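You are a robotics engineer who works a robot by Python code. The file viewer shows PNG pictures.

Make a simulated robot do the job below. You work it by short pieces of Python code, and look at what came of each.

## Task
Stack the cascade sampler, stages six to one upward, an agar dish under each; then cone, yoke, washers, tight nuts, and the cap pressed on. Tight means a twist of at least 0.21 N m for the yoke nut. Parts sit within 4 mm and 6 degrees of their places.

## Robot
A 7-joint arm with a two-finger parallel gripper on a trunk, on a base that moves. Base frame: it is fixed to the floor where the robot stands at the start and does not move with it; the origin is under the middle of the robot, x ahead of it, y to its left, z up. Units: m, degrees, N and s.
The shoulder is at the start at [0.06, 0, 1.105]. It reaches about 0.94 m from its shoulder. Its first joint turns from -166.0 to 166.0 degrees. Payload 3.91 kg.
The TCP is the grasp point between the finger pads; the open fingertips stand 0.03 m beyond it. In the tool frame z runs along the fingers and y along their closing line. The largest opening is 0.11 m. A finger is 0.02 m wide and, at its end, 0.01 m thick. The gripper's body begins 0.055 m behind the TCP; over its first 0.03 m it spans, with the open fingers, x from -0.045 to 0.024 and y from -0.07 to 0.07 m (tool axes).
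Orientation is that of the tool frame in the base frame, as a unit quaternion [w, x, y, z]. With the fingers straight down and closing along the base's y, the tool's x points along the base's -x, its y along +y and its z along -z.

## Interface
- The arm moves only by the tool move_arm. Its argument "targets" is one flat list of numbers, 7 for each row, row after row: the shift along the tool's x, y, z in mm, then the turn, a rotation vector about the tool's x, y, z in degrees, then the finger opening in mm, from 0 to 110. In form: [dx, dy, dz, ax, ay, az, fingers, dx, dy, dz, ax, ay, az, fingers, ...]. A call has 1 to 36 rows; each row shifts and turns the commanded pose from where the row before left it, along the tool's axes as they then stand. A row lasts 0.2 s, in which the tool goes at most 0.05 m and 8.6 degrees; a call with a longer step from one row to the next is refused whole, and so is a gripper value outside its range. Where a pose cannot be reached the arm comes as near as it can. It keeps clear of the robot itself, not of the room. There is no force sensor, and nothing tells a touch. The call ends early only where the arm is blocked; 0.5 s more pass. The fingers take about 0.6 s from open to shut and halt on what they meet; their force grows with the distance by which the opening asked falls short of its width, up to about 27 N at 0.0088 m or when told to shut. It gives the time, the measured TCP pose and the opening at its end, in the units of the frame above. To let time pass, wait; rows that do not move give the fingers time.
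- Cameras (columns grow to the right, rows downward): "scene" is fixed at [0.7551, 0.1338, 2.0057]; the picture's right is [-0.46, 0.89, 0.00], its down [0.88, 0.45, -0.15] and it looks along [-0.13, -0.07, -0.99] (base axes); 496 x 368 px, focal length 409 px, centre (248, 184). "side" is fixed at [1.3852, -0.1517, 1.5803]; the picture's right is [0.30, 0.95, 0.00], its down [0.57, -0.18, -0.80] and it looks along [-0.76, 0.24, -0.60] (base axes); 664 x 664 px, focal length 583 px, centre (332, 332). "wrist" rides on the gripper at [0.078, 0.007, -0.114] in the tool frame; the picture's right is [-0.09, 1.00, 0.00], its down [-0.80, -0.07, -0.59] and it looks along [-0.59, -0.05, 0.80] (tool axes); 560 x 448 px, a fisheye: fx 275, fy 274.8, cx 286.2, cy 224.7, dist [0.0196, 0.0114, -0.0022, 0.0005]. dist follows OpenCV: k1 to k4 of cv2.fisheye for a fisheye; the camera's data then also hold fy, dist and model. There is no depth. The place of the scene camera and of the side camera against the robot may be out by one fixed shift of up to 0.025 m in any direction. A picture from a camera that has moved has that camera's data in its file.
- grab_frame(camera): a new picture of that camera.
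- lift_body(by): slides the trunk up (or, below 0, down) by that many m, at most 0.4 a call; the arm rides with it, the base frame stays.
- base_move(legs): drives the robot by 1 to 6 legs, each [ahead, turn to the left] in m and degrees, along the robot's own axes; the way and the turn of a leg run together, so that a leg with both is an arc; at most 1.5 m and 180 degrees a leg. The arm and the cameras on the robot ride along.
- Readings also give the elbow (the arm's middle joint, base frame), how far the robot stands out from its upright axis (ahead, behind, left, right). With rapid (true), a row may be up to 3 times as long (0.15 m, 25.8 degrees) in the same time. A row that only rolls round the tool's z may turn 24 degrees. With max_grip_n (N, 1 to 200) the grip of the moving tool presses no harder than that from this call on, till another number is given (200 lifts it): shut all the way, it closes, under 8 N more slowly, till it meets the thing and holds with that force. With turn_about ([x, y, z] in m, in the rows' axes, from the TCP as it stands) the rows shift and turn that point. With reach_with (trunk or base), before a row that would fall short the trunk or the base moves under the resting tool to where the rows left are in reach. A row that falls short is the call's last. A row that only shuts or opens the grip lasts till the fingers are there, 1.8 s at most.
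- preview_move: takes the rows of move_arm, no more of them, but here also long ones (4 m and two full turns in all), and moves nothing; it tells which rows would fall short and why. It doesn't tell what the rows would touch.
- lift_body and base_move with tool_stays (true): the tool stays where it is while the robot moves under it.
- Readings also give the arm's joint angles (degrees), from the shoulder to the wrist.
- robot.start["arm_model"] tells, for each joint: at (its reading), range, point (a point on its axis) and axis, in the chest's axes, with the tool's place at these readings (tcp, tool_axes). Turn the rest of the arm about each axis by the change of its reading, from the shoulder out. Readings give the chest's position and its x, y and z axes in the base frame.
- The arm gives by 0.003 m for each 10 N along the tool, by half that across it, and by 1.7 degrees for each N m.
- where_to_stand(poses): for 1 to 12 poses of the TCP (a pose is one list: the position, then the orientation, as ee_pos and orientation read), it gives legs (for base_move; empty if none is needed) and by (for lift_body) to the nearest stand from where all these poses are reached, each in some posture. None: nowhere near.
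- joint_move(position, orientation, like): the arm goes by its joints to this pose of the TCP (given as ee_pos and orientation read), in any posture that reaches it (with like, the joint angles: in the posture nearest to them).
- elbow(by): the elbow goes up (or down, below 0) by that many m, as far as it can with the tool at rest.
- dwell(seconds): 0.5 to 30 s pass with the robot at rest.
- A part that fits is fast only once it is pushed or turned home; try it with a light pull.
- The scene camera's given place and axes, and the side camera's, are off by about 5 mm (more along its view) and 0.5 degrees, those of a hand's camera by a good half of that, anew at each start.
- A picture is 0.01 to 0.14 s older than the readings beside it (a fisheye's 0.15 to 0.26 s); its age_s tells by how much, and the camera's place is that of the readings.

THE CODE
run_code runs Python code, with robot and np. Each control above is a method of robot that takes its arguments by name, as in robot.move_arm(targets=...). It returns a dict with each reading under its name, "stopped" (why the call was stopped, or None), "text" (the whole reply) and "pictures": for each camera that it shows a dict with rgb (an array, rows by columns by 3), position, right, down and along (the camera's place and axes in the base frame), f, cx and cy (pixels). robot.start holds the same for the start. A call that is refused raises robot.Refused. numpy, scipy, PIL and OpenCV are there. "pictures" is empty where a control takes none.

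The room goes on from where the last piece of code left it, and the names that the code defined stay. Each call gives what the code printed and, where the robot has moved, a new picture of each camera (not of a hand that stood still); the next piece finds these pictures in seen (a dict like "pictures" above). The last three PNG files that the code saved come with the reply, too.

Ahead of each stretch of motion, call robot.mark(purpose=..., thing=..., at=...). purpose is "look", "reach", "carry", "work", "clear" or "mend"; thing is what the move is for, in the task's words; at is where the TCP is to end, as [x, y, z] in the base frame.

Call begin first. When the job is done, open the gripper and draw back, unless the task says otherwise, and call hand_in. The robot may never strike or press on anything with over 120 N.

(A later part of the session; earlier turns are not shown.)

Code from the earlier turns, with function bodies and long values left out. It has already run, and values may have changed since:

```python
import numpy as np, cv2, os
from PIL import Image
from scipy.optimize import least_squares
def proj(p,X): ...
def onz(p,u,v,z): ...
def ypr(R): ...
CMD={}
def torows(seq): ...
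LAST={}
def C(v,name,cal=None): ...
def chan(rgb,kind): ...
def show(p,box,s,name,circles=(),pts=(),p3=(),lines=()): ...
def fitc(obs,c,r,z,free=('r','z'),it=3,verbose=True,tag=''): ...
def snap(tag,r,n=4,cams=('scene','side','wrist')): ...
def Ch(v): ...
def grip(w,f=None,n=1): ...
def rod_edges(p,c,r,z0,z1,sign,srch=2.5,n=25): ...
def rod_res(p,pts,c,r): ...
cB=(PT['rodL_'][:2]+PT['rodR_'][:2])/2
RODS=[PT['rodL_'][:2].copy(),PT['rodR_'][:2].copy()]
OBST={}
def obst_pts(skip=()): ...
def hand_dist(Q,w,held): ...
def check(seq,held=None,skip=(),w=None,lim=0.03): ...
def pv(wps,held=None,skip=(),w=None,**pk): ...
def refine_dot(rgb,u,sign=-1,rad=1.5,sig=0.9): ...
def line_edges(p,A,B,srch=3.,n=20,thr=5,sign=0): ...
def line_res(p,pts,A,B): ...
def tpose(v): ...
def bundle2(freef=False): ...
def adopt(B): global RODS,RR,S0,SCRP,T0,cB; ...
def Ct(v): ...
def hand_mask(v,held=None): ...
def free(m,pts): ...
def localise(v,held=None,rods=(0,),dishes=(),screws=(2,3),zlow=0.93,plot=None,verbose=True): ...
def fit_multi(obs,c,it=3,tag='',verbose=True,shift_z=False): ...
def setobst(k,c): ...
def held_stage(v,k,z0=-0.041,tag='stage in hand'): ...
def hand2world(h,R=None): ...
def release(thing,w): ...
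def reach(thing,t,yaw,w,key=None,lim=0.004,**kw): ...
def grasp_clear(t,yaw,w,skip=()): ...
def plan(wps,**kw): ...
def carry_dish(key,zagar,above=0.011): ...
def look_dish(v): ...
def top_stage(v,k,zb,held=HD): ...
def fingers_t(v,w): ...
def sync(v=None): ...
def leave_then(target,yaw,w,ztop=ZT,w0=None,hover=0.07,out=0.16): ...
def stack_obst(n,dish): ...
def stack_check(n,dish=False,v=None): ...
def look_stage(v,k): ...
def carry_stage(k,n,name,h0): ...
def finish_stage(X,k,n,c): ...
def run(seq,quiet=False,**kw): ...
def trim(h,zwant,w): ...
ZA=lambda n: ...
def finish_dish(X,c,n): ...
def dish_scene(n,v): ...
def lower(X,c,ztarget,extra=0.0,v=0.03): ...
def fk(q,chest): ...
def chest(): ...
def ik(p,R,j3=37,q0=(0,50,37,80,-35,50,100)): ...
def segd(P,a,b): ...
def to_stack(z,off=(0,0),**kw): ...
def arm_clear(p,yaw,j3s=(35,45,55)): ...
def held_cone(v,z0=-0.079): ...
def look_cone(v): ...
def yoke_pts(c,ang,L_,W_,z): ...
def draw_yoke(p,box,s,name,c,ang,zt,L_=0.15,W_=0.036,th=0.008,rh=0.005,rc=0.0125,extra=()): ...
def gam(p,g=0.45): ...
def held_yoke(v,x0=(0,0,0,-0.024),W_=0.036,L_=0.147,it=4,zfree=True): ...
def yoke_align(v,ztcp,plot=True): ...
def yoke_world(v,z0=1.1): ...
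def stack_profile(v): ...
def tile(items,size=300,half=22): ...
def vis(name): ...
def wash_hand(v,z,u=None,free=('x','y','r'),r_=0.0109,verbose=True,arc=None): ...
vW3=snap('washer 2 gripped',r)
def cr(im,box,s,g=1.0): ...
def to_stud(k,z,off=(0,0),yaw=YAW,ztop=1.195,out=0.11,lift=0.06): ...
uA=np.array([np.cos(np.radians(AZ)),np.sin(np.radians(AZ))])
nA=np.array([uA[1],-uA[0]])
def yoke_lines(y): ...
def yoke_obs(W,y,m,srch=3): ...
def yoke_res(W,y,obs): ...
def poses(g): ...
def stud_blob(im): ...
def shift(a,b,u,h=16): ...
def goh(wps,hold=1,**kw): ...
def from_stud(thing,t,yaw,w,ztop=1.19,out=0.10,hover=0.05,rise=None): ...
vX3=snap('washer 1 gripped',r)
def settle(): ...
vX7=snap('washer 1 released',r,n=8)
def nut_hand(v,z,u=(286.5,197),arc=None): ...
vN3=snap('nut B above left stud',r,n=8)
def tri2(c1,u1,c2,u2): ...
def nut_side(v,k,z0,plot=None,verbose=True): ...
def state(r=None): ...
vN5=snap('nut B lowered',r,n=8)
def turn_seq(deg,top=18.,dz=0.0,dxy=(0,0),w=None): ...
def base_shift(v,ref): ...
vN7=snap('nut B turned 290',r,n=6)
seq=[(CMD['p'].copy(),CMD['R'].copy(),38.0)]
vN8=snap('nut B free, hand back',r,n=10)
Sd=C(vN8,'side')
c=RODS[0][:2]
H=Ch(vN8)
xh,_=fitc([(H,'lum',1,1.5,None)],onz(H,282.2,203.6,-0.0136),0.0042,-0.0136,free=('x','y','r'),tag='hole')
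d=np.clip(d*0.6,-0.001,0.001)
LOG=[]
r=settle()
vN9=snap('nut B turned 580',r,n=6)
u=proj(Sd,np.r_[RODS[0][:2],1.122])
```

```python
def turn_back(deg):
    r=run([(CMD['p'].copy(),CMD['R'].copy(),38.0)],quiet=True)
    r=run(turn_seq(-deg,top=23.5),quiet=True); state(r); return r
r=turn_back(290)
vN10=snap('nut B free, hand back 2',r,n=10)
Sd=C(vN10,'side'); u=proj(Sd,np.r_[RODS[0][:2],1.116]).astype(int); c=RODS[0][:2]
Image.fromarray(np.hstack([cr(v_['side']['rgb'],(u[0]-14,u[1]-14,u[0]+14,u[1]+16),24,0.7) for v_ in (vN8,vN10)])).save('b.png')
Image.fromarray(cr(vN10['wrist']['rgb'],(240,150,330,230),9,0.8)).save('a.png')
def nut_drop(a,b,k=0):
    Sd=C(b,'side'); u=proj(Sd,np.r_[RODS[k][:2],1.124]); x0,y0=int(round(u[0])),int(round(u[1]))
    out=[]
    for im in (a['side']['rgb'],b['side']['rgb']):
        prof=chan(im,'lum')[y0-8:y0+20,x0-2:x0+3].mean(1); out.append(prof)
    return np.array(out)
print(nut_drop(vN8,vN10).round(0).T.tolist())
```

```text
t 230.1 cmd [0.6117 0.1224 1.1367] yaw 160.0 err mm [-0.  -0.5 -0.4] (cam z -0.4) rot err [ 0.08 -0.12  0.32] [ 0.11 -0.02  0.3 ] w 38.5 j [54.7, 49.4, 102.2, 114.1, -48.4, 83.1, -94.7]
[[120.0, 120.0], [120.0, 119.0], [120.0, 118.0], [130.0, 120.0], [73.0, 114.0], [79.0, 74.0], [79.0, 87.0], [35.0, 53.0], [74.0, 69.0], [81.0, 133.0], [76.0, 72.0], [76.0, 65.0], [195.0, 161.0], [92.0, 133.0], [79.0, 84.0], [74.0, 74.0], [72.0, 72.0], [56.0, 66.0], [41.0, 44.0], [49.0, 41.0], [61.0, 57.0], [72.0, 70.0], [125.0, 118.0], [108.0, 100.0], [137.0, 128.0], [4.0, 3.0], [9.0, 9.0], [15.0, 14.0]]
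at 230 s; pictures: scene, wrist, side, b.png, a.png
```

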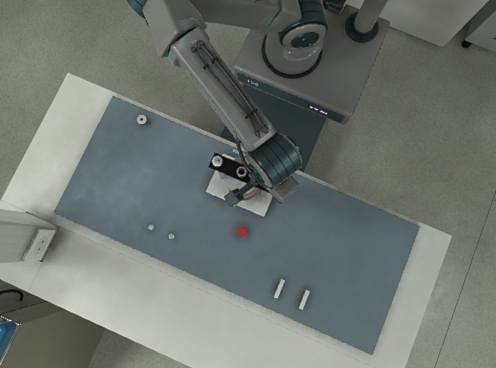

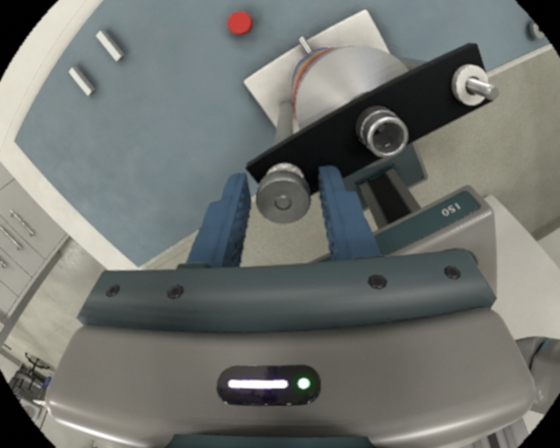

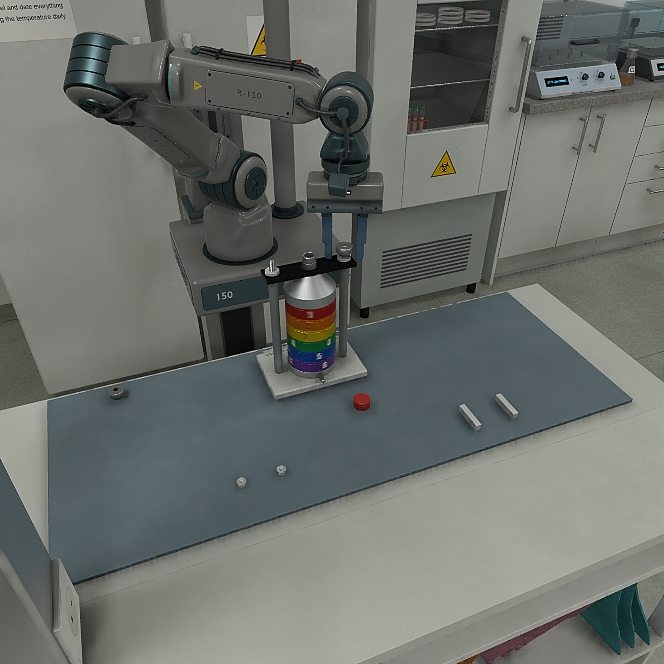

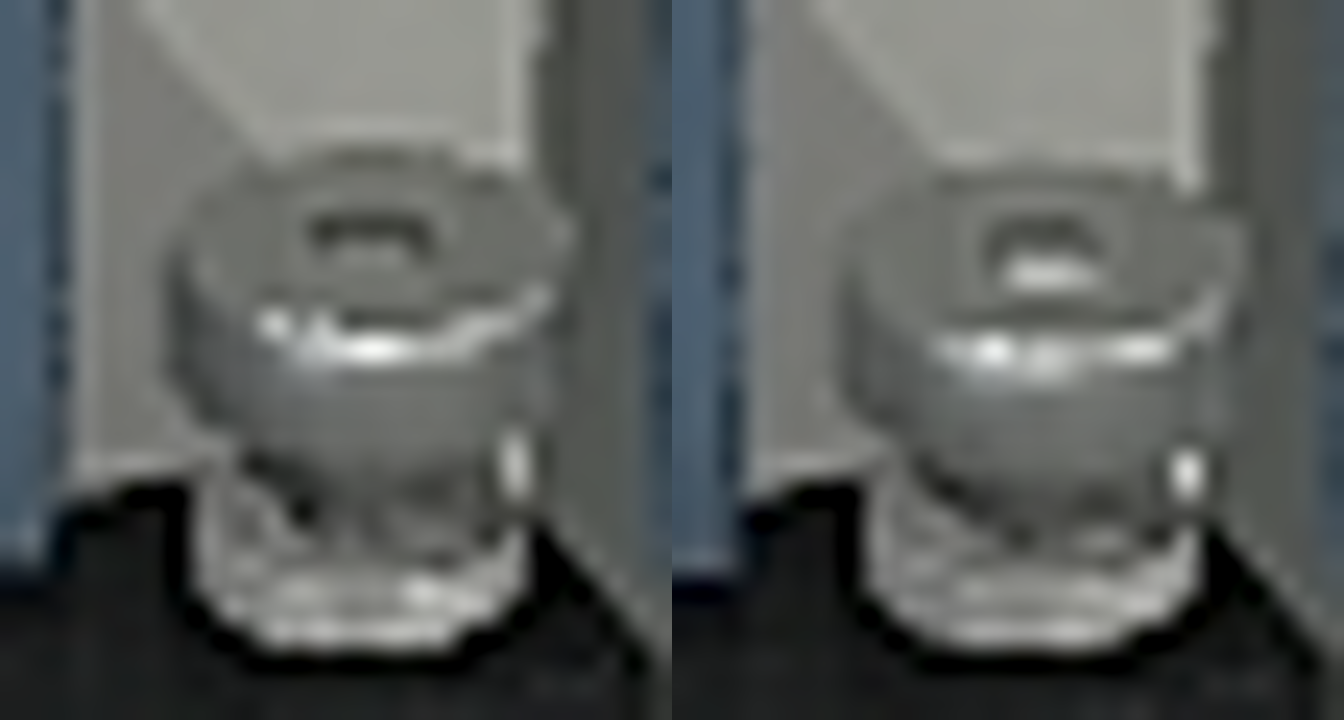

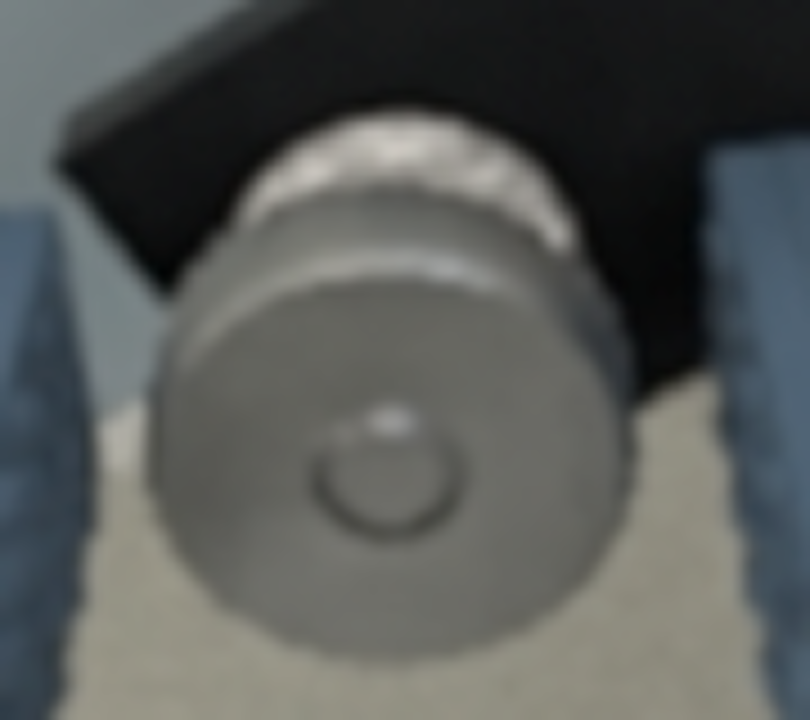

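```python
def stroke(total=290,parts=2,pitch=0.00125,lim=0.6):
    r=run([(CMD['p'].copy(),CMD['R'].copy(),0.0)],quiet=True); state(r)
    for k in range(parts):
        r=run(turn_seq(total/parts,top=21,dz=-pitch*total/parts/360),quiet=True); e,a=state(r)
        if r['stopped'] or a[2]>lim: return r,True
    return r,False
r,tight=stroke(); print(tight)
vN11=snap('nut B stroke 3',r,n=6)
print(base_shift(vN11,vN5))
u=proj(Sd,np.r_[RODS[0][:2],1.122]); show(C(vN11,'side'),(u[0]-22,u[1]-22,u[0]+22,u[1]+20),16,'b.png')
Image.fromarray(cr(vN11['wrist']['rgb'],(240,150,330,230),9,0.8)).save('a.png')
```

```text
t 230.7 cmd [0.6117 0.1224 1.1367] yaw 160.0 err mm [ 0.2  0.6 -0.1] (cam z 1.0) rot err [-0.03  0.14  0.19] [-0.09  0.13 -0.04] w 26.8 j [54.5, 49.3, 102.0, 113.9, -48.2, 83.2, -94.7]
t 232.7 cmd [0.6117 0.1224 1.1362] yaw 15.0 err mm [ 1.1 -0.3 -0.6] (cam z -0.7) rot err [ 0.11 -0.21 -0.17] [ 0.37 -0.18 -0.41] w 26.8 j [53.1, 15.1, 74.7, 114.1, -16.3, 62.5, 18.1]
t 234.7 cmd [0.6117 0.1224 1.1357] yaw -130.0 err mm [ 0.1 -0.7 -0.7] (cam z -1.7) rot err [ 0.02 -0.    0.05] [ 0.15 -0.06 -0.1 ] w 26.8 j [29.5, 7.3, 45.0, 114.1, -5.9, 60.7, 152.3]
False
{'plateFR': array([ 0.02, -0.03], dtype=float32), 'plateFL': array([ 0.  , -0.07], dtype=float32), 'stack': array([ 0.  , -0.02], dtype=float32), 'rodR': array([-0.01,  0.03], dtype=float32), 'neck': array([-0.06,  0.01], dtype=float32)}
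at 235 s; pictures: scene, wrist, side, b.png, a.png
```

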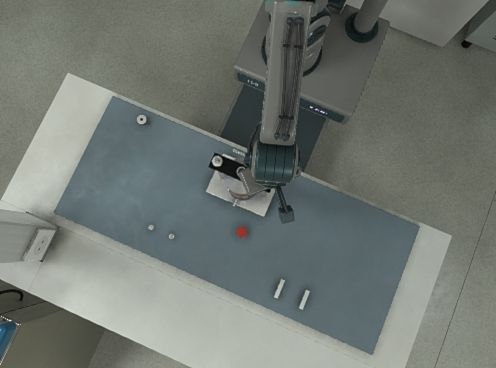

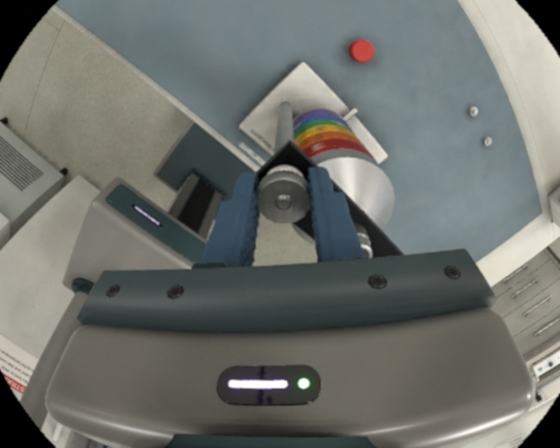

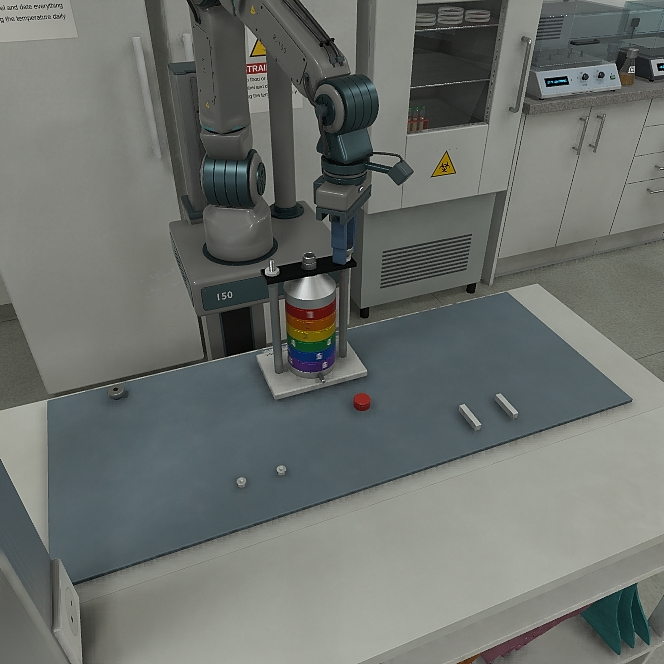

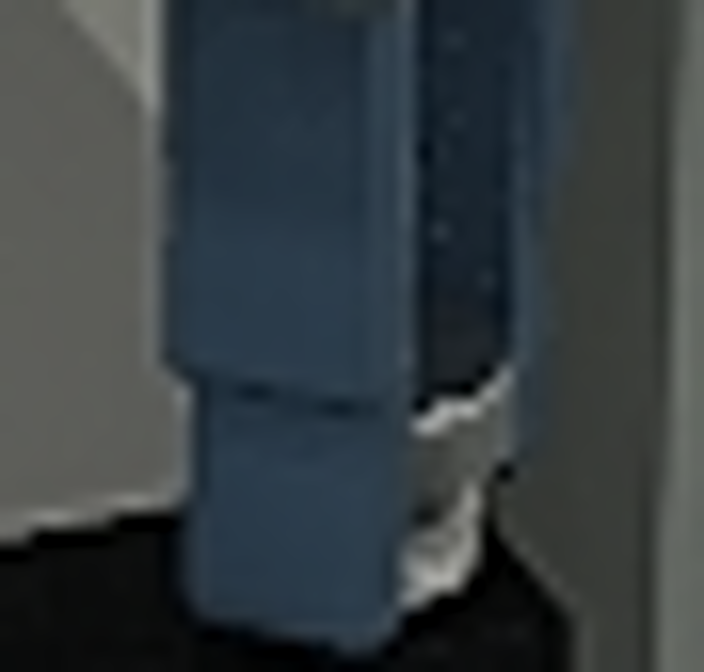

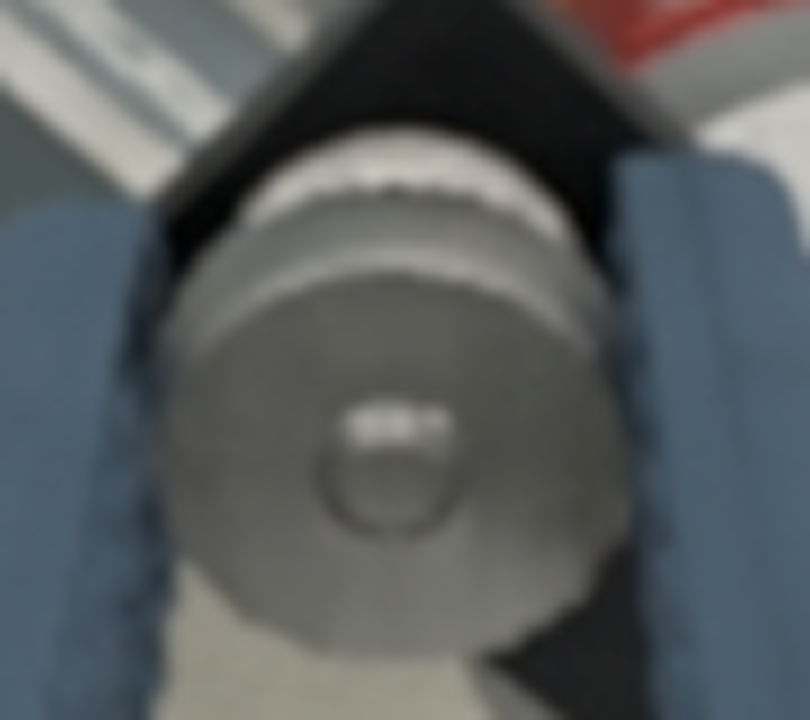

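```python
r=turn_back(290)
vN12=snap('nut B free, hand back 3',r,n=10)
Sd=C(vN12,'side'); u=proj(Sd,np.r_[RODS[0][:2],1.116]).astype(int)
Image.fromarray(np.hstack([cr(v_['side']['rgb'],(u[0]-13,u[1]-14,u[0]+14,u[1]+16),17,0.7) for v_ in (vN8,vN10,vN12)])).save('b.png')
print(nut_drop(vN10,vN12).round(0).T.tolist())
r,tight=stroke(parts=3); print(tight)
vN13=snap('nut B stroke 4',r,n=6)
print(base_shift(vN13,vN5))
Image.fromarray(cr(vN13['wrist']['rgb'],(240,150,330,230),9,0.8)).save('a.png')
```

```text
t 238.8 cmd [0.6117 0.1224 1.1357] yaw 160.0 err mm [-0.1 -0.5  1.2] (cam z 1.5) rot err [-0.03 -0.11  0.37] [-0.11  0.02  0.3 ] w 38.1 j [54.4, 49.0, 101.8, 113.7, -48.1, 83.0, -95.1]
[[120.0, 120.0], [119.0, 118.0], [118.0, 117.0], [120.0, 118.0], [114.0, 125.0], [74.0, 82.0], [87.0, 79.0], [53.0, 78.0], [69.0, 69.0], [133.0, 121.0], [72.0, 102.0], [65.0, 74.0], [161.0, 59.0], [133.0, 205.0], [84.0, 101.0], [74.0, 78.0], [72.0, 73.0], [66.0, 67.0], [44.0, 53.0], [41.0, 34.0], [57.0, 53.0], [70.0, 89.0], [118.0, 120.0], [100.0, 106.0], [128.0, 128.0], [3.0, 3.0], [9.0, 9.0], [14.0, 14.0]]
t 239.4 cmd [0.6117 0.1224 1.1357] yaw 160.0 err mm [ 0.3 -0.7  0.5] (cam z 0.2) rot err [-0.19 -0.06  0.39] [-0.23  0.04  0.19] w 26.5 j [54.5, 48.9, 101.8, 113.8, -48.1, 83.0, -95.0]
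t 241.0 cmd [0.6117 0.1224 1.1354] yaw 63.3 err mm [0.6 0.1 0.1] (cam z 0.3) rot err [-0.02 -0.09 -0.24] [ 0.16 -0.04 -0.4 ] w 26.4 j [57.3, 24.6, 85.8, 114.0, -26.9, 66.5, -19.3]
t 242.5 cmd [0.6117 0.1224 1.135 ] yaw -33.3 err mm [ 1.3 -0.7 -0.1] (cam z 0.1) rot err [-0.12 -0.13 -0.2 ] [-0.03 -0.11 -0.13] w 26.8 j [42.3, 10.0, 60.2, 114.1, -10.1, 61.1, 60.1]
t 244.1 cmd [0.6117 0.1224 1.1347] yaw -130.0 err mm [ 0.7 -0.8  0.9] (cam z 1.4) rot err [0.26 0.24 0.16] [ 0.15 -0.06  0.05] w 26.7 j [29.4, 7.4, 44.9, 114.1, -5.7, 60.7, 152.1]
False
{'plateFR': array([ 0.06, -0.02], dtype=float32), 'plateFL': array([ 0.02, -0.05], dtype=float32), 'stack': array([ 0.04, -0.03], dtype=float32), 'rodR': array([-0.02,  0.08], dtype=float32), 'neck': array([-0.05,  0.01], dtype=float32)}
at 244 s; pictures: scene, wrist, side, b.png, a.png
```

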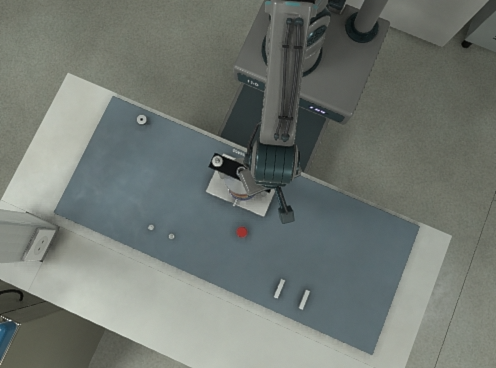

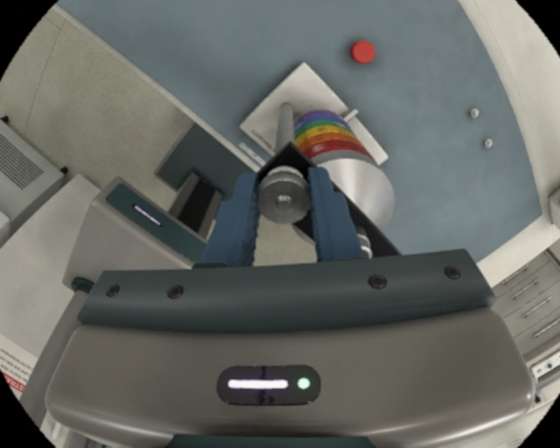

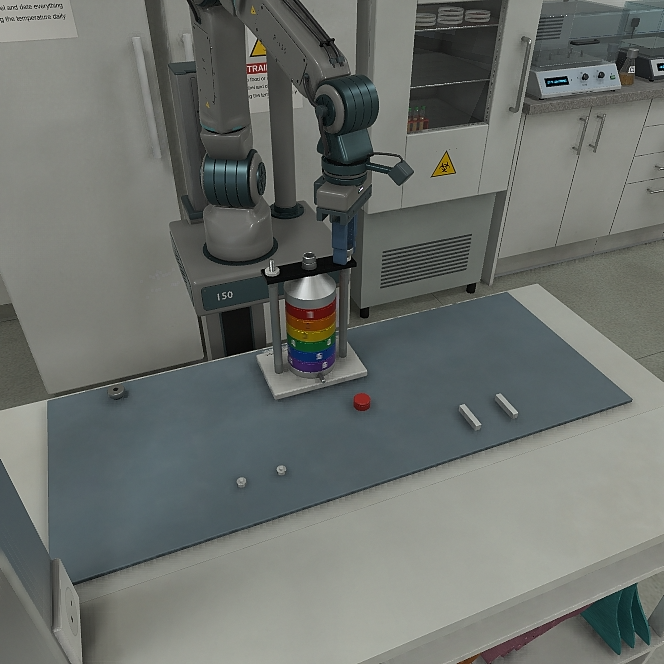

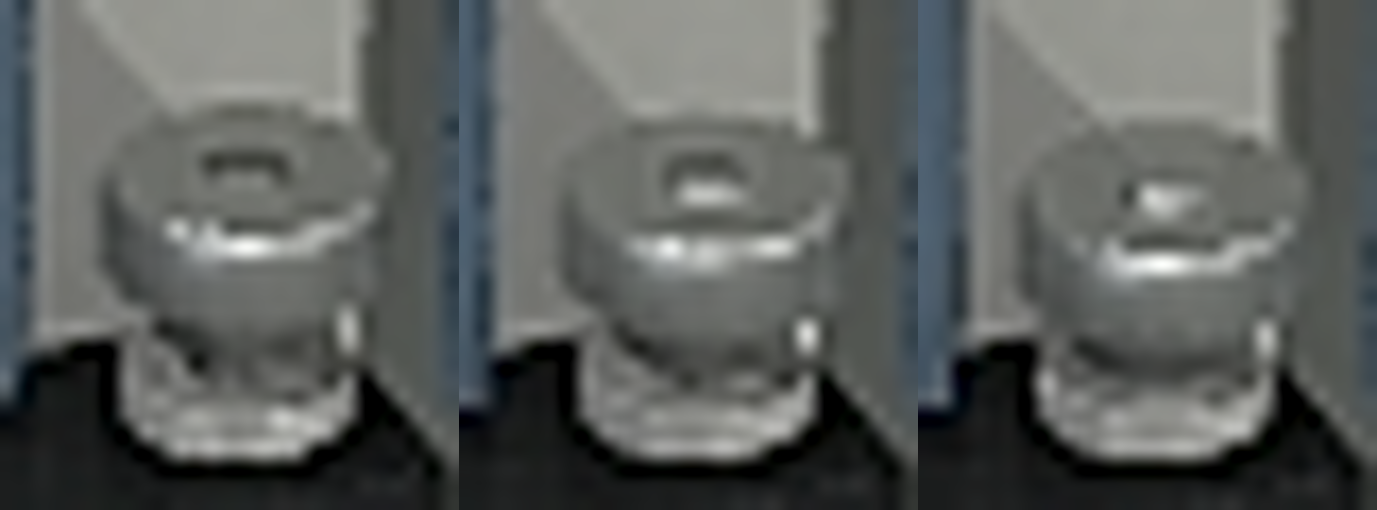

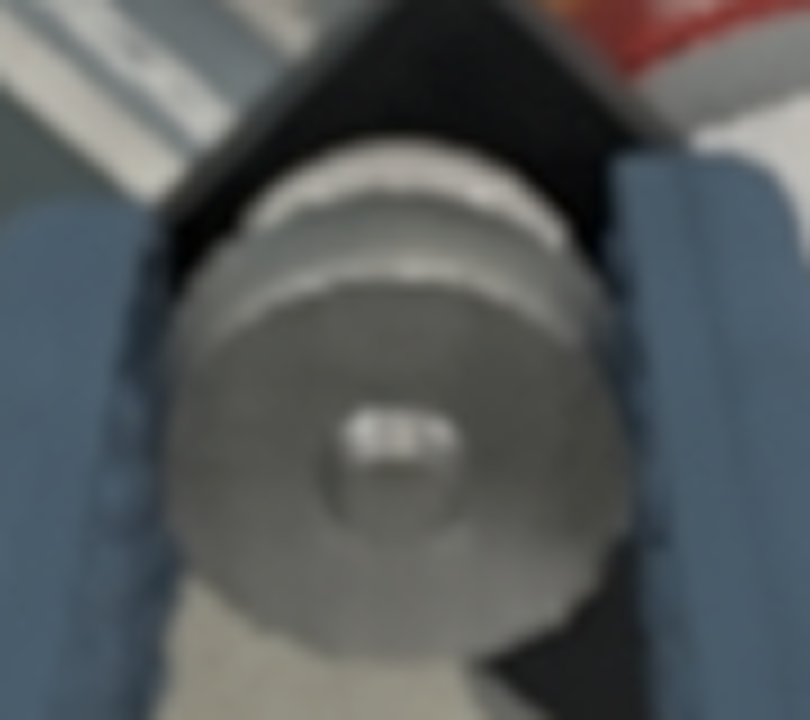

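```python
r=turn_back(290)
vN14=snap('nut B free, hand back 4',r,n=10)
Sd=C(vN14,'side'); u=proj(Sd,np.r_[RODS[0][:2],1.116]).astype(int)
Image.fromarray(np.hstack([cr(v_['side']['rgb'],(u[0]-13,u[1]-14,u[0]+14,u[1]+16),17,0.7) for v_ in (vN10,vN12,vN14)])).save('b.png')
print(nut_drop(vN12,vN14).round(0).T.tolist())
r,tight=stroke(parts=4,pitch=0.0008,lim=0.55); print(tight)
vN15=snap('nut B stroke 5',r,n=6)
print(base_shift(vN15,vN5))
Image.fromarray(cr(vN15['wrist']['rgb'],(240,150,330,230),9,0.8)).save('a.png')
u=proj(Sd,np.r_[cB,1.1]).astype(int)
Image.fromarray(np.vstack([cr(v_['side']['rgb'],(u[0]-60,u[1]-30,u[0]+60,u[1]+22),10,0.8) for v_ in (vN14,vN15)])).save('c.png')
```

```text
t 248.4 cmd [0.6117 0.1224 1.1347] yaw 160.0 err mm [-0.4  0.6  0.1] (cam z 0.1) rot err [-0.05  0.03  0.24] [0.   0.   0.42] w 37.7 j [54.6, 48.7, 101.4, 114.1, -48.0, 82.3, -95.2]
[[120.0, 119.0], [118.0, 118.0], [117.0, 118.0], [118.0, 118.0], [125.0, 121.0], [82.0, 118.0], [79.0, 71.0], [78.0, 78.0], [69.0, 68.0], [121.0, 117.0], [102.0, 129.0], [74.0, 69.0], [59.0, 64.0], [205.0, 114.0], [101.0, 150.0], [78.0, 81.0], [73.0, 73.0], [67.0, 70.0], [53.0, 63.0], [34.0, 44.0], [53.0, 33.0], [89.0, 87.0], [120.0, 113.0], [106.0, 110.0], [128.0, 133.0], [3.0, 4.0], [9.0, 9.0], [14.0, 13.0]]
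t 249.0 cmd [0.6117 0.1224 1.1347] yaw 160.0 err mm [-0.5  0.2 -0. ] (cam z 0.0) rot err [-0.03  0.04  0.36] [0.   0.   0.44] w 26.4 j [54.7, 48.7, 101.4, 114.2, -48.0, 82.3, -95.4]
t 250.5 cmd [0.6117 0.1224 1.1345] yaw 87.5 err mm [-0.2  0.6 -0.4] (cam z -0.5) rot err [0.2  0.   0.08] [ 0.17  0.16 -0.01] w 26.1 j [57.7, 30.2, 90.0, 114.1, -32.4, 69.3, -38.3]
t 251.8 cmd [0.6117 0.1224 1.1344] yaw 15.0 err mm [ 0.8 -0.5 -1. ] (cam z -1.5) rot err [0.13 0.03 0.04] [ 0.24 -0.08  0.06] w 26.1 j [51.3, 14.3, 72.2, 114.1, -15.2, 62.2, 16.7]
t 253.1 cmd [0.6117 0.1224 1.1342] yaw -57.5 err mm [ 0.8 -0.6 -0. ] (cam z 0.6) rot err [0.05 0.04 0.07] [0.16 0.05 0.01] w 26.1 j [39.0, 9.3, 56.2, 114.2, -8.7, 60.8, 82.7]
t 254.5 cmd [0.6117 0.1224 1.134 ] yaw -130.0 err mm [ 1.2 -0.9 -0.2] (cam z -0.4) rot err [-0.04  0.19  0.55] [-0.05  0.1   0.41] w 26.1 j [28.3, 7.5, 43.9, 114.2, -6.0, 60.7, 152.1]
True
{'plateFR': array([ 0.05, -0.05], dtype=float32), 'plateFL': array([ 0.03, -0.08], dtype=float32), 'stack': array([ 0.04, -0.06], dtype=float32), 'rodR': array([-0.  , -0.06], dtype=float32), 'neck': array([0.04, 0.08], dtype=float32)}
at 255 s; pictures: scene, wrist, side, b.png, a.png, c.png
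```

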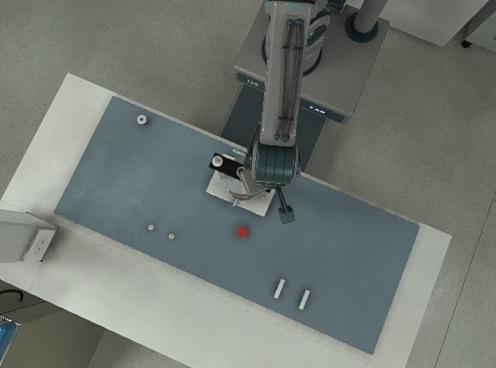

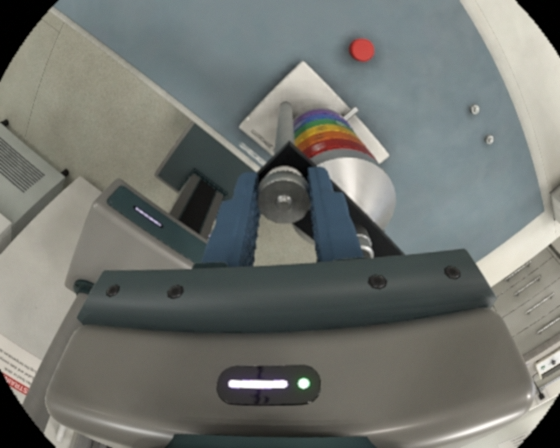

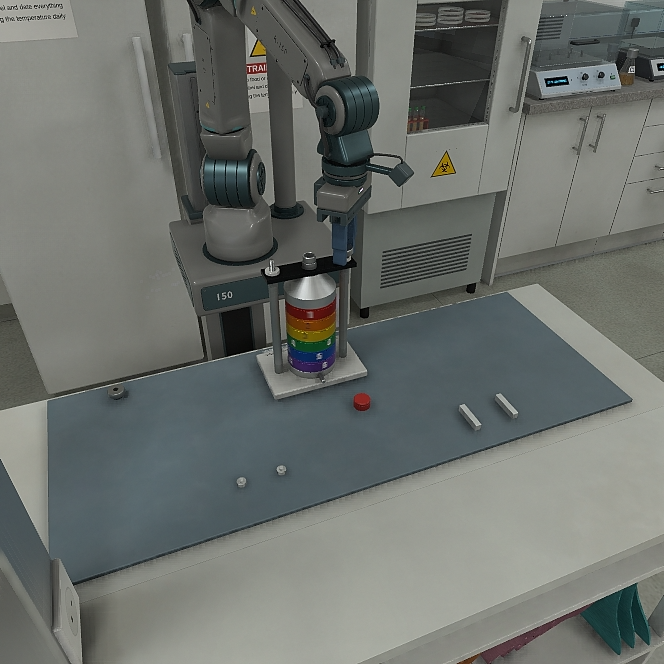

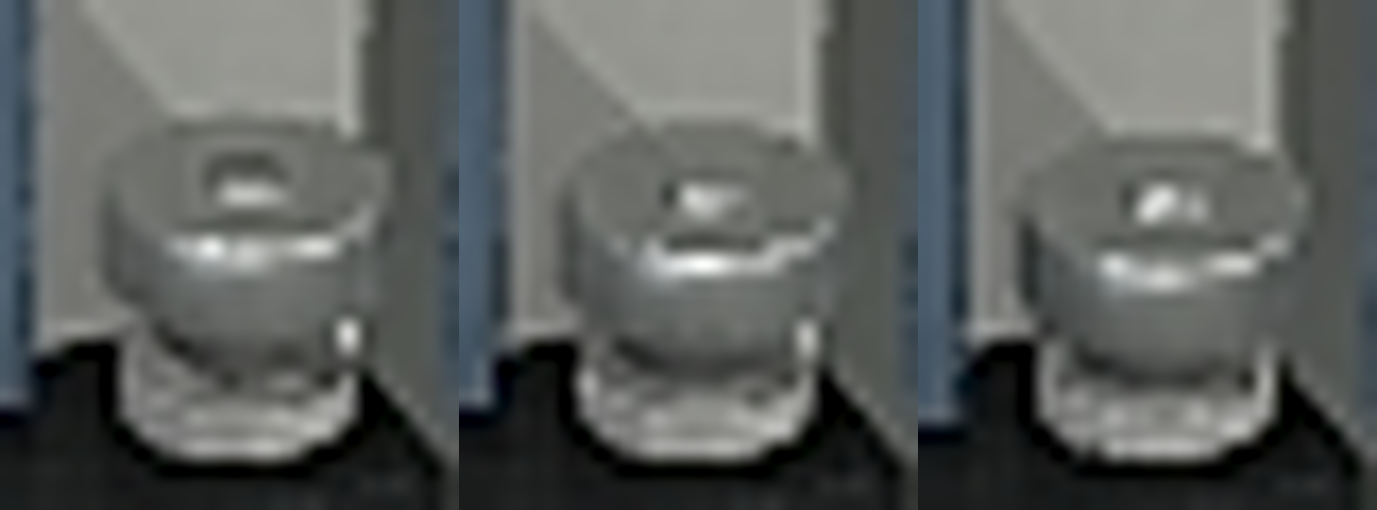

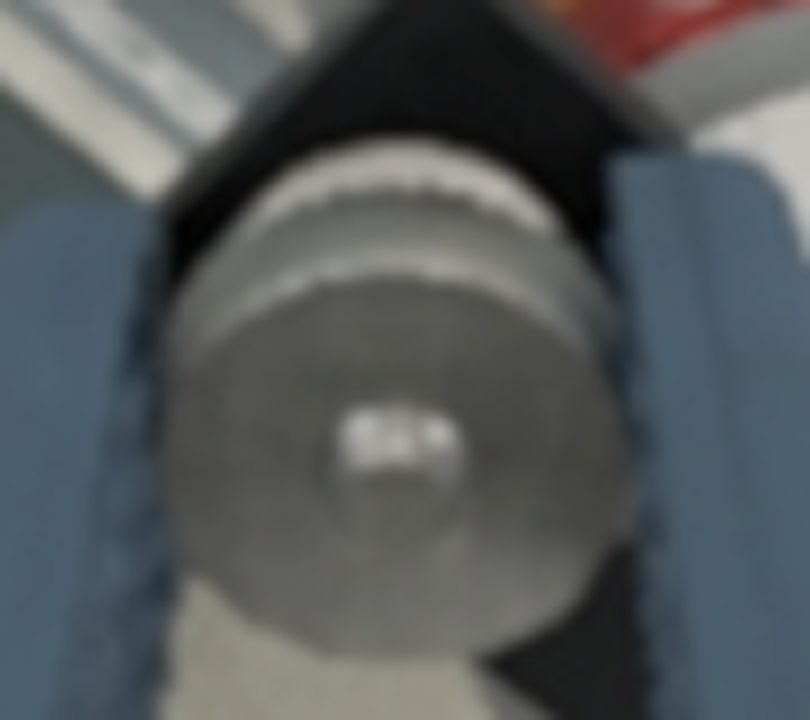

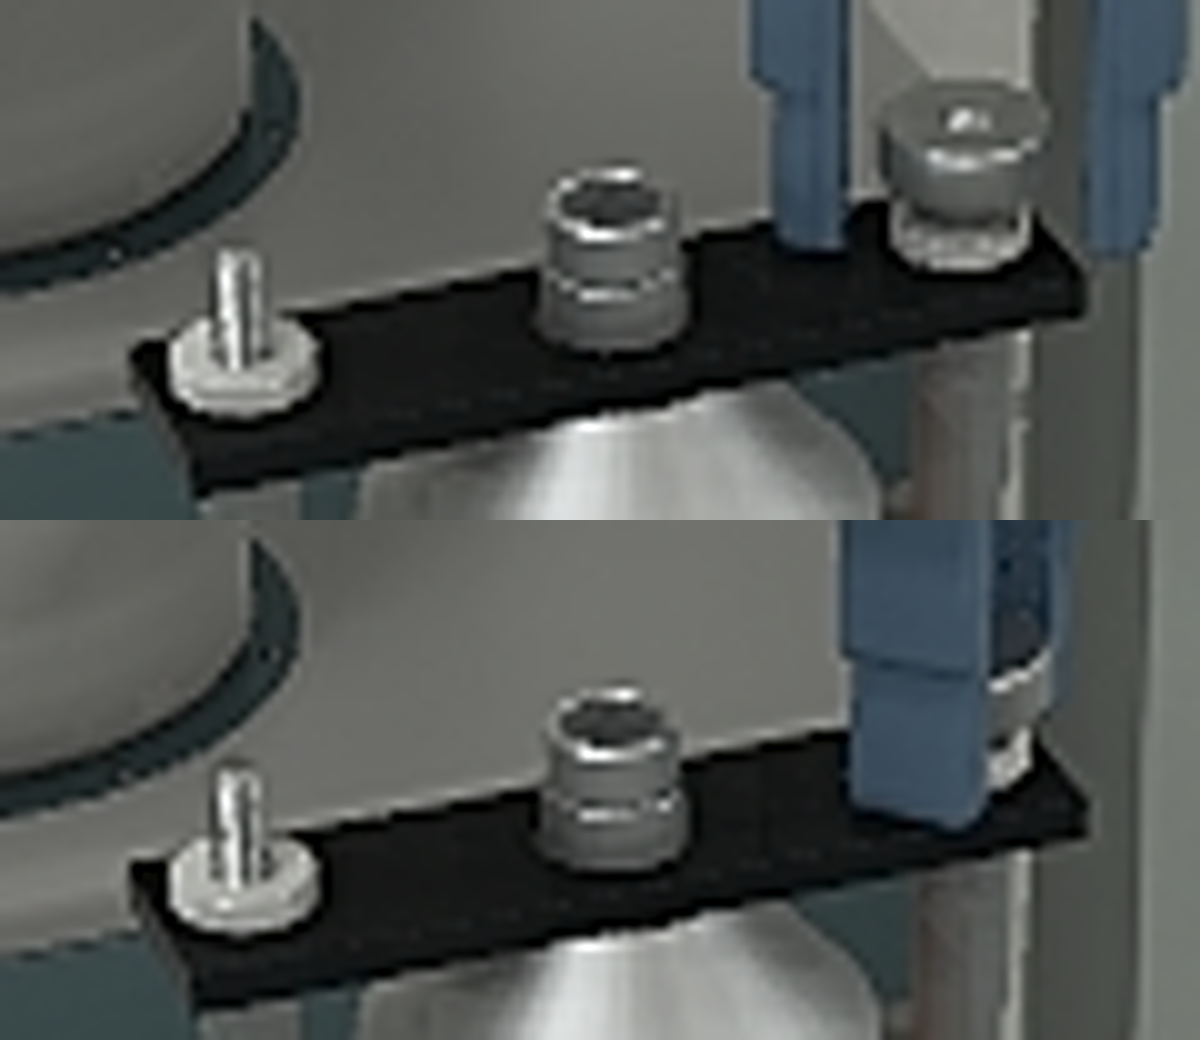

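```python
def lag(r=None,n=1):
    r=r or LAST['r']; return state(r)
r=run(turn_seq(14,top=7),quiet=True); state(r)
r=robot.dwell(seconds=0.5); state(r)
vN16=snap('nut B tight',r,n=8)
print(base_shift(vN16,vN5))
Image.fromarray(np.hstack([cr(v_['wrist']['rgb'],(250,160,320,230),10,0.8) for v_ in (vN15,vN16)])).save('a.png')
```

```text
t 255.9 cmd [0.6117 0.1224 1.134 ] yaw -144.0 err mm [ 1.5 -0.5 -0.2] (cam z -0.6) rot err [-0.05  0.2   0.53] [-0.07  0.22  0.36] w 26.5 j [30.0, 7.7, 45.8, 114.1, -6.3, 60.8, 166.3]
t 256.4 cmd [0.6117 0.1224 1.134 ] yaw -144.0 err mm [ 1.6 -0.5 -0.2] (cam z -0.6) rot err [-0.04  0.2   0.44] [-0.07  0.22  0.25] w 26.5 j [30.1, 7.7, 45.8, 114.2, -6.2, 60.7, 166.3]
{'plateFR': array([0.07, 0.02], dtype=float32), 'plateFL': array([ 0.04, -0.06], dtype=float32), 'stack': array([ 0.04, -0.04], dtype=float32), 'rodR': array([-0.01, -0.14], dtype=float32), 'neck': array([-0.  ,  0.04], dtype=float32)}
at 256 s; pictures: scene, wrist, side, a.png
```

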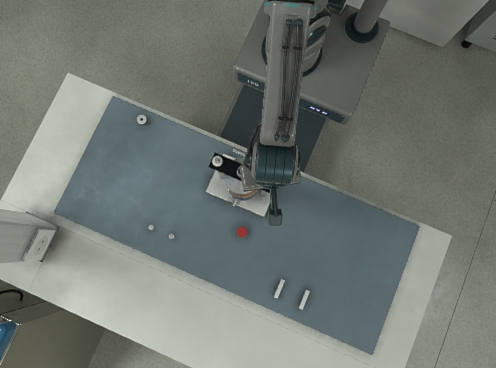

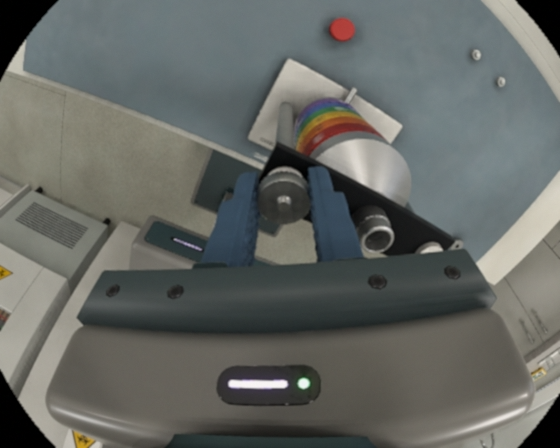

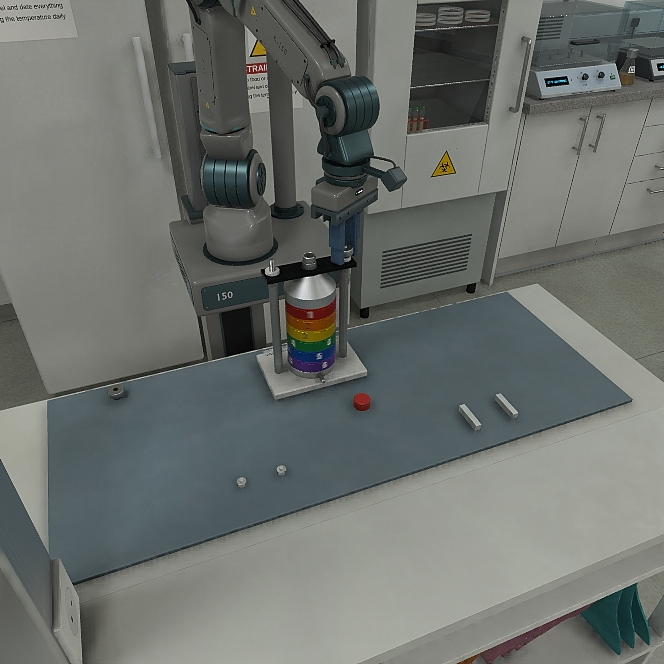

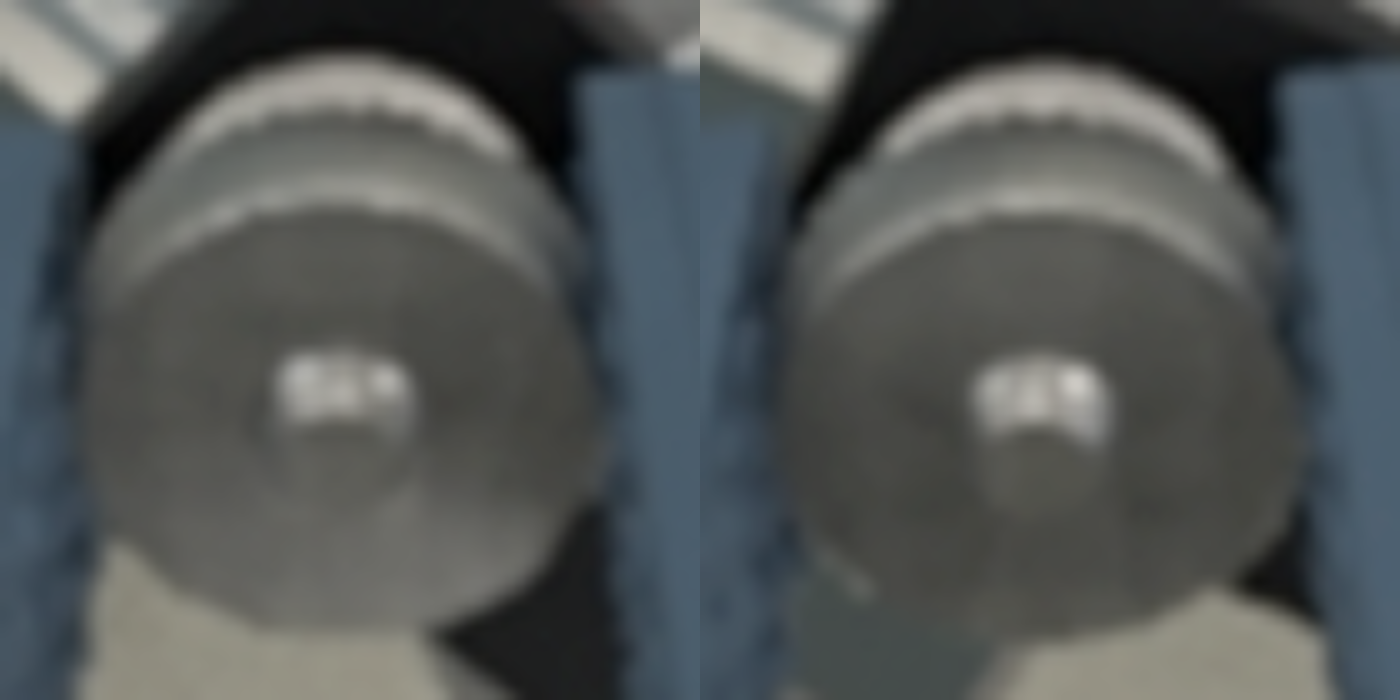

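```python
def yoke_edges(v):
    S=C(v,'side'); out=[]
    for name,a0,a1,b,z in[('bR',-.045,-.02,-.018,1.1),('bL',.018,.034,-.018,1.1),('fR',-.072,-.045,.018,1.094),('fM',-.03,.03,.018,1.094),('fL',.045,.072,.018,1.094)]:
        for _ in range(2):
            A,B=np.r_[cB+a0*uA+b*nA,z],np.r_[cB+a1*uA+b*nA,z]; e=line_edges(S,A,B,srch=2.5,n=30,thr=4)
            if len(e)<4: z=np.nan; break
            z=least_squares(lambda y:line_res(S,e,np.r_[A[:2],y],np.r_[B[:2],y]),[z],loss='soft_l1',f_scale=.3,x_scale=1e-3).x[0]
        out.append((name,round(float(z)*1000,2)))
    return out
for v_ in (vW3,vX3,vX7,vN3,vN8,vN10,vN12,vN13,vN14,vN15,vN16): print(v_['tag'].ljust(26),yoke_edges(v_))
# stud protrusion in the wrist pictures at the strokes' ends
ims=[cr(v_['wrist']['rgb'],(266,160,302,228),8,0.8) for v_ in (vN9,vN11,vN13,vN15,vN16)]
Image.fromarray(np.hstack(ims)).save('a.png')
for v_ in (vN9,vN11,vN13,vN15,vN16): print(chan(v_['wrist']['rgb'],'lum')[161:214,282:287].mean(1).round(0).astype(int).tolist())
```

```text
washer 2 gripped           [('bR', 1099.6), ('bL', 1099.53), ('fR', 1092.84), ('fM', 1092.64), ('fL', 1092.72)]
washer 1 gripped           [('bR', 1099.6), ('bL', 1099.54), ('fR', 1092.89), ('fM', 1092.66), ('fL', 1092.74)]
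washer 1 released          [('bR', 1099.89), ('bL', 1099.49), ('fR', 1093.41), ('fM', 1092.87), ('fL', 1092.75)]
nut B above left stud      [('bR', 1099.69), ('bL', 1099.62), ('fR', 1092.9), ('fM', 1092.78), ('fL', 1093.03)]
nut B free, hand back      [('bR', 1099.67), ('bL', 1099.58), ('fR', 1092.88), ('fM', 1092.77), ('fL', 1093.02)]
nut B free, hand back 2    [('bR', 1099.69), ('bL', 1099.63), ('fR', 1093.0), ('fM', 1092.78), ('fL', 1093.03)]
nut B free, hand back 3    [('bR', 1099.68), ('bL', 1099.62), ('fR', 1092.98), ('fM', 1092.78), ('fL', 1093.03)]
nut B stroke 4             [('bR', 1099.66), ('bL', 1099.6), ('fR', 1092.96), ('fM', 1092.76), ('fL', 1093.09)]
nut B free, hand back 4    [('bR', 1099.67), ('bL', 1099.6), ('fR', 1092.97), ('fM', 1092.78), ('fL', 1093.07)]
nut B stroke 5             [('bR', 1099.83), ('bL', 1099.5), ('fR', 1093.32), ('fM', 1092.84), ('fL', 1092.7)]
nut B tight                [('bR', 1099.79), ('bL', 1099.48), ('fR', 1093.26), ('fM', 1092.82), ('fL', 1092.69)]
[9, 7, 19, 68, 117, 137, 143, 142, 128, 102, 78, 74, 82, 90, 95, 103, 118, 132, 128, 101, 73, 66, 67, 68, 69, 69, 70, 70, 69, 66, 63, 61, 63, 73, 89, 101, 95, 77, 64, 62, 63, 64, 64, 65, 66, 66, 58, 50, 59, 74, 80, 80, 80]
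[9, 7, 16, 60, 110, 140, 156, 173, 171, 124, 80, 74, 83, 90, 95, 103, 120, 133, 120, 85, 65, 65, 67, 68, 69, 70, 69, 70, 68, 66, 63, 61, 65, 81, 110, 132, 133, 116, 90, 68, 62, 64, 67, 69, 72, 76, 75, 68, 71, 80, 86, 87, 88]
[10, 9, 7, 12, 49, 98, 133, 146, 143, 125, 88, 68, 72, 80, 87, 94, 104, 119, 130, 121, 86, 64, 65, 66, 67, 65, 64, 65, 65, 64, 61, 59, 58, 63, 88, 118, 130, 131, 125, 104, 74, 62, 65, 69, 72, 73, 75, 76, 77, 80, 83, 84, 84]
[10, 9, 7, 13, 52, 103, 137, 149, 141, 114, 82, 69, 75, 83, 90, 98, 112, 124, 120, 95, 69, 62, 64, 65, 66, 65, 64, 64, 63, 60, 58, 59, 63, 73, 96, 118, 129, 138, 141, 130, 104, 76, 65, 67, 70, 71, 71, 72, 73, 74, 77, 79, 81]
[11, 10, 9, 8, 24, 65, 112, 143, 153, 145, 105, 71, 69, 77, 87, 95, 105, 120, 137, 131, 92, 66, 67, 69, 69, 68, 66, 66, 66, 65, 63, 62, 61, 65, 86, 118, 141, 151, 152, 149, 135, 99, 69, 62, 62, 62, 61, 61, 60, 59, 57, 54, 53]
at 256 s; pictures: a.png
```

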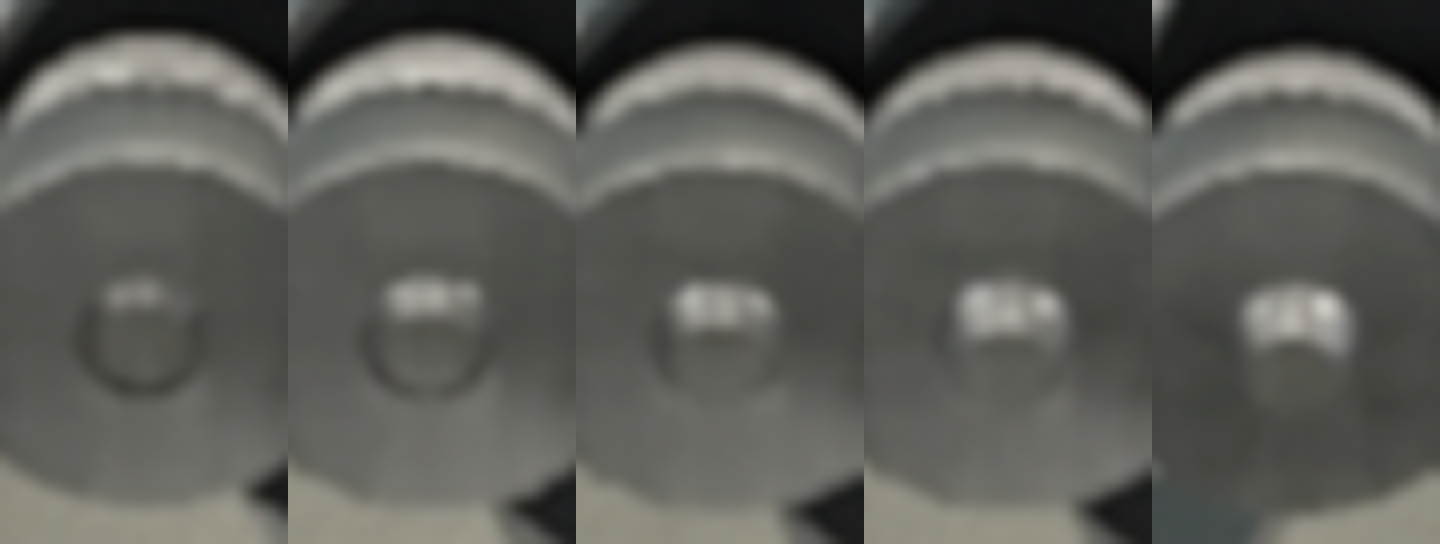

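```python
r=release('nut',42); state(r)
OBST['nutL']=[(*RODS[0][:2],0.0135,1.105,1.122)]; OBST['washR']=[(*RODS[1][:2],0.011,1.1,1.1055)]
vN17=snap('nut B released',r,n=6,cams=('side','wrist'))
here=CMD['p'].copy(); t=np.array([0.5848+0.0006,-0.2693+0.0007,0.9205]); y0=ypr(CMD['R'])[0]
wp=[([*here[:2],1.185],y0+15,None),([0.61,-0.07,1.185],-70,44),(t+[0,0,0.05],8,44),(t,10,44)]
seq=plan(wp,om=80); check(seq); print(grasp_clear(t,10,44,skip=('nutA',)),arm_clear(t,10,(40,50,60)))
print(np.abs(np.array(torows(seq)).reshape(-1,7)).max(0))
pr=robot.preview_move(targets=torows(seq[:36]))['text']; print(len(seq),pr); assert 'every row' in pr
robot.mark(purpose='reach',thing='second nut',at=list(map(float,t)))
try: run(seq,quiet=True)
except robot.Refused as e:
    print('refused',e); seq=plan(wp); run(seq,quiet=True)
r=settle()
vM=snap('at nut A',r,n=6); H=Ch(vM)
Image.fromarray(cr(vM['wrist']['rgb'],(220,140,360,240),7,0.9)).save('a.png')
xh,xo=nut_hand(vM,-0.0178,u=(285,196))
Sd=C(vM,'side'); u=proj(Sd,np.r_[cB,1.1]); show(Sd,(u[0]-60,u[1]-35,u[0]+60,u[1]+30),11,'b.png'); print(yoke_edges(vM))
```

```text
t 257.7 cmd [0.6117 0.1224 1.134 ] yaw -144.0 err mm [ 0.1 -0.3  1.1] (cam z 1.0) rot err [-0.05  0.32  0.52] [-0.07  0.22  0.25] w 42.8 j [30.1, 7.6, 45.8, 114.2, -6.2, 60.8, 166.3]
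clearances mm: [(('nutA', 'fing'), np.float64(6.0), [0.586, -0.268, 0.934]), (('nutL', 'fing'), np.float64(6.0), [0.612, 0.122, 1.138]), (('yoke', 'fing'), np.float64(8.9), [0.612, 0.122, 1.138]), (('rods', 'fing'), np.float64(15.6), [0.612, 0.118, 1.158]), (('stack', 'fing'), np.float64(19.3), [0.612, 0.119, 1.153])]
[] [[0.39, 0.273], [0.39, 0.273], [0.39, 0.273]]
[43.5814 28.3799 34.4681  0.      0.     13.5143 44.    ]
16 every row is in reach
refused row 3 steps farther than a row can; nothing moved
t 263.2 cmd [ 0.5854 -0.2686  0.9205] [10.  0.  0.] | cam-derived [ 0.5863 -0.2702  0.921 ] [10.36  0.08 -0.23] | read [0.5862, -0.2685, 0.9221] w 0.0434 j [65.0, 35.6, 28.2, 116.2, -29.1, 34.9, -23.1] chest z 1.1038
nut hole [-0.0017 -0.0002  0.0041 -0.0178] n 72 med 0.05 sd mm [0.03 0.03 0.02]
   nut top [-0.0018 -0.0003  0.0128 -0.0178] n 70 med 0.2 sd mm [0.06 0.04 0.03]
[('bR', 1099.78), ('bL', 1099.56), ('fR', 1093.26), ('fM', 1092.82), ('fL', 1092.69)]
at 263 s; pictures: scene, wrist, side, a.png, b.png
```

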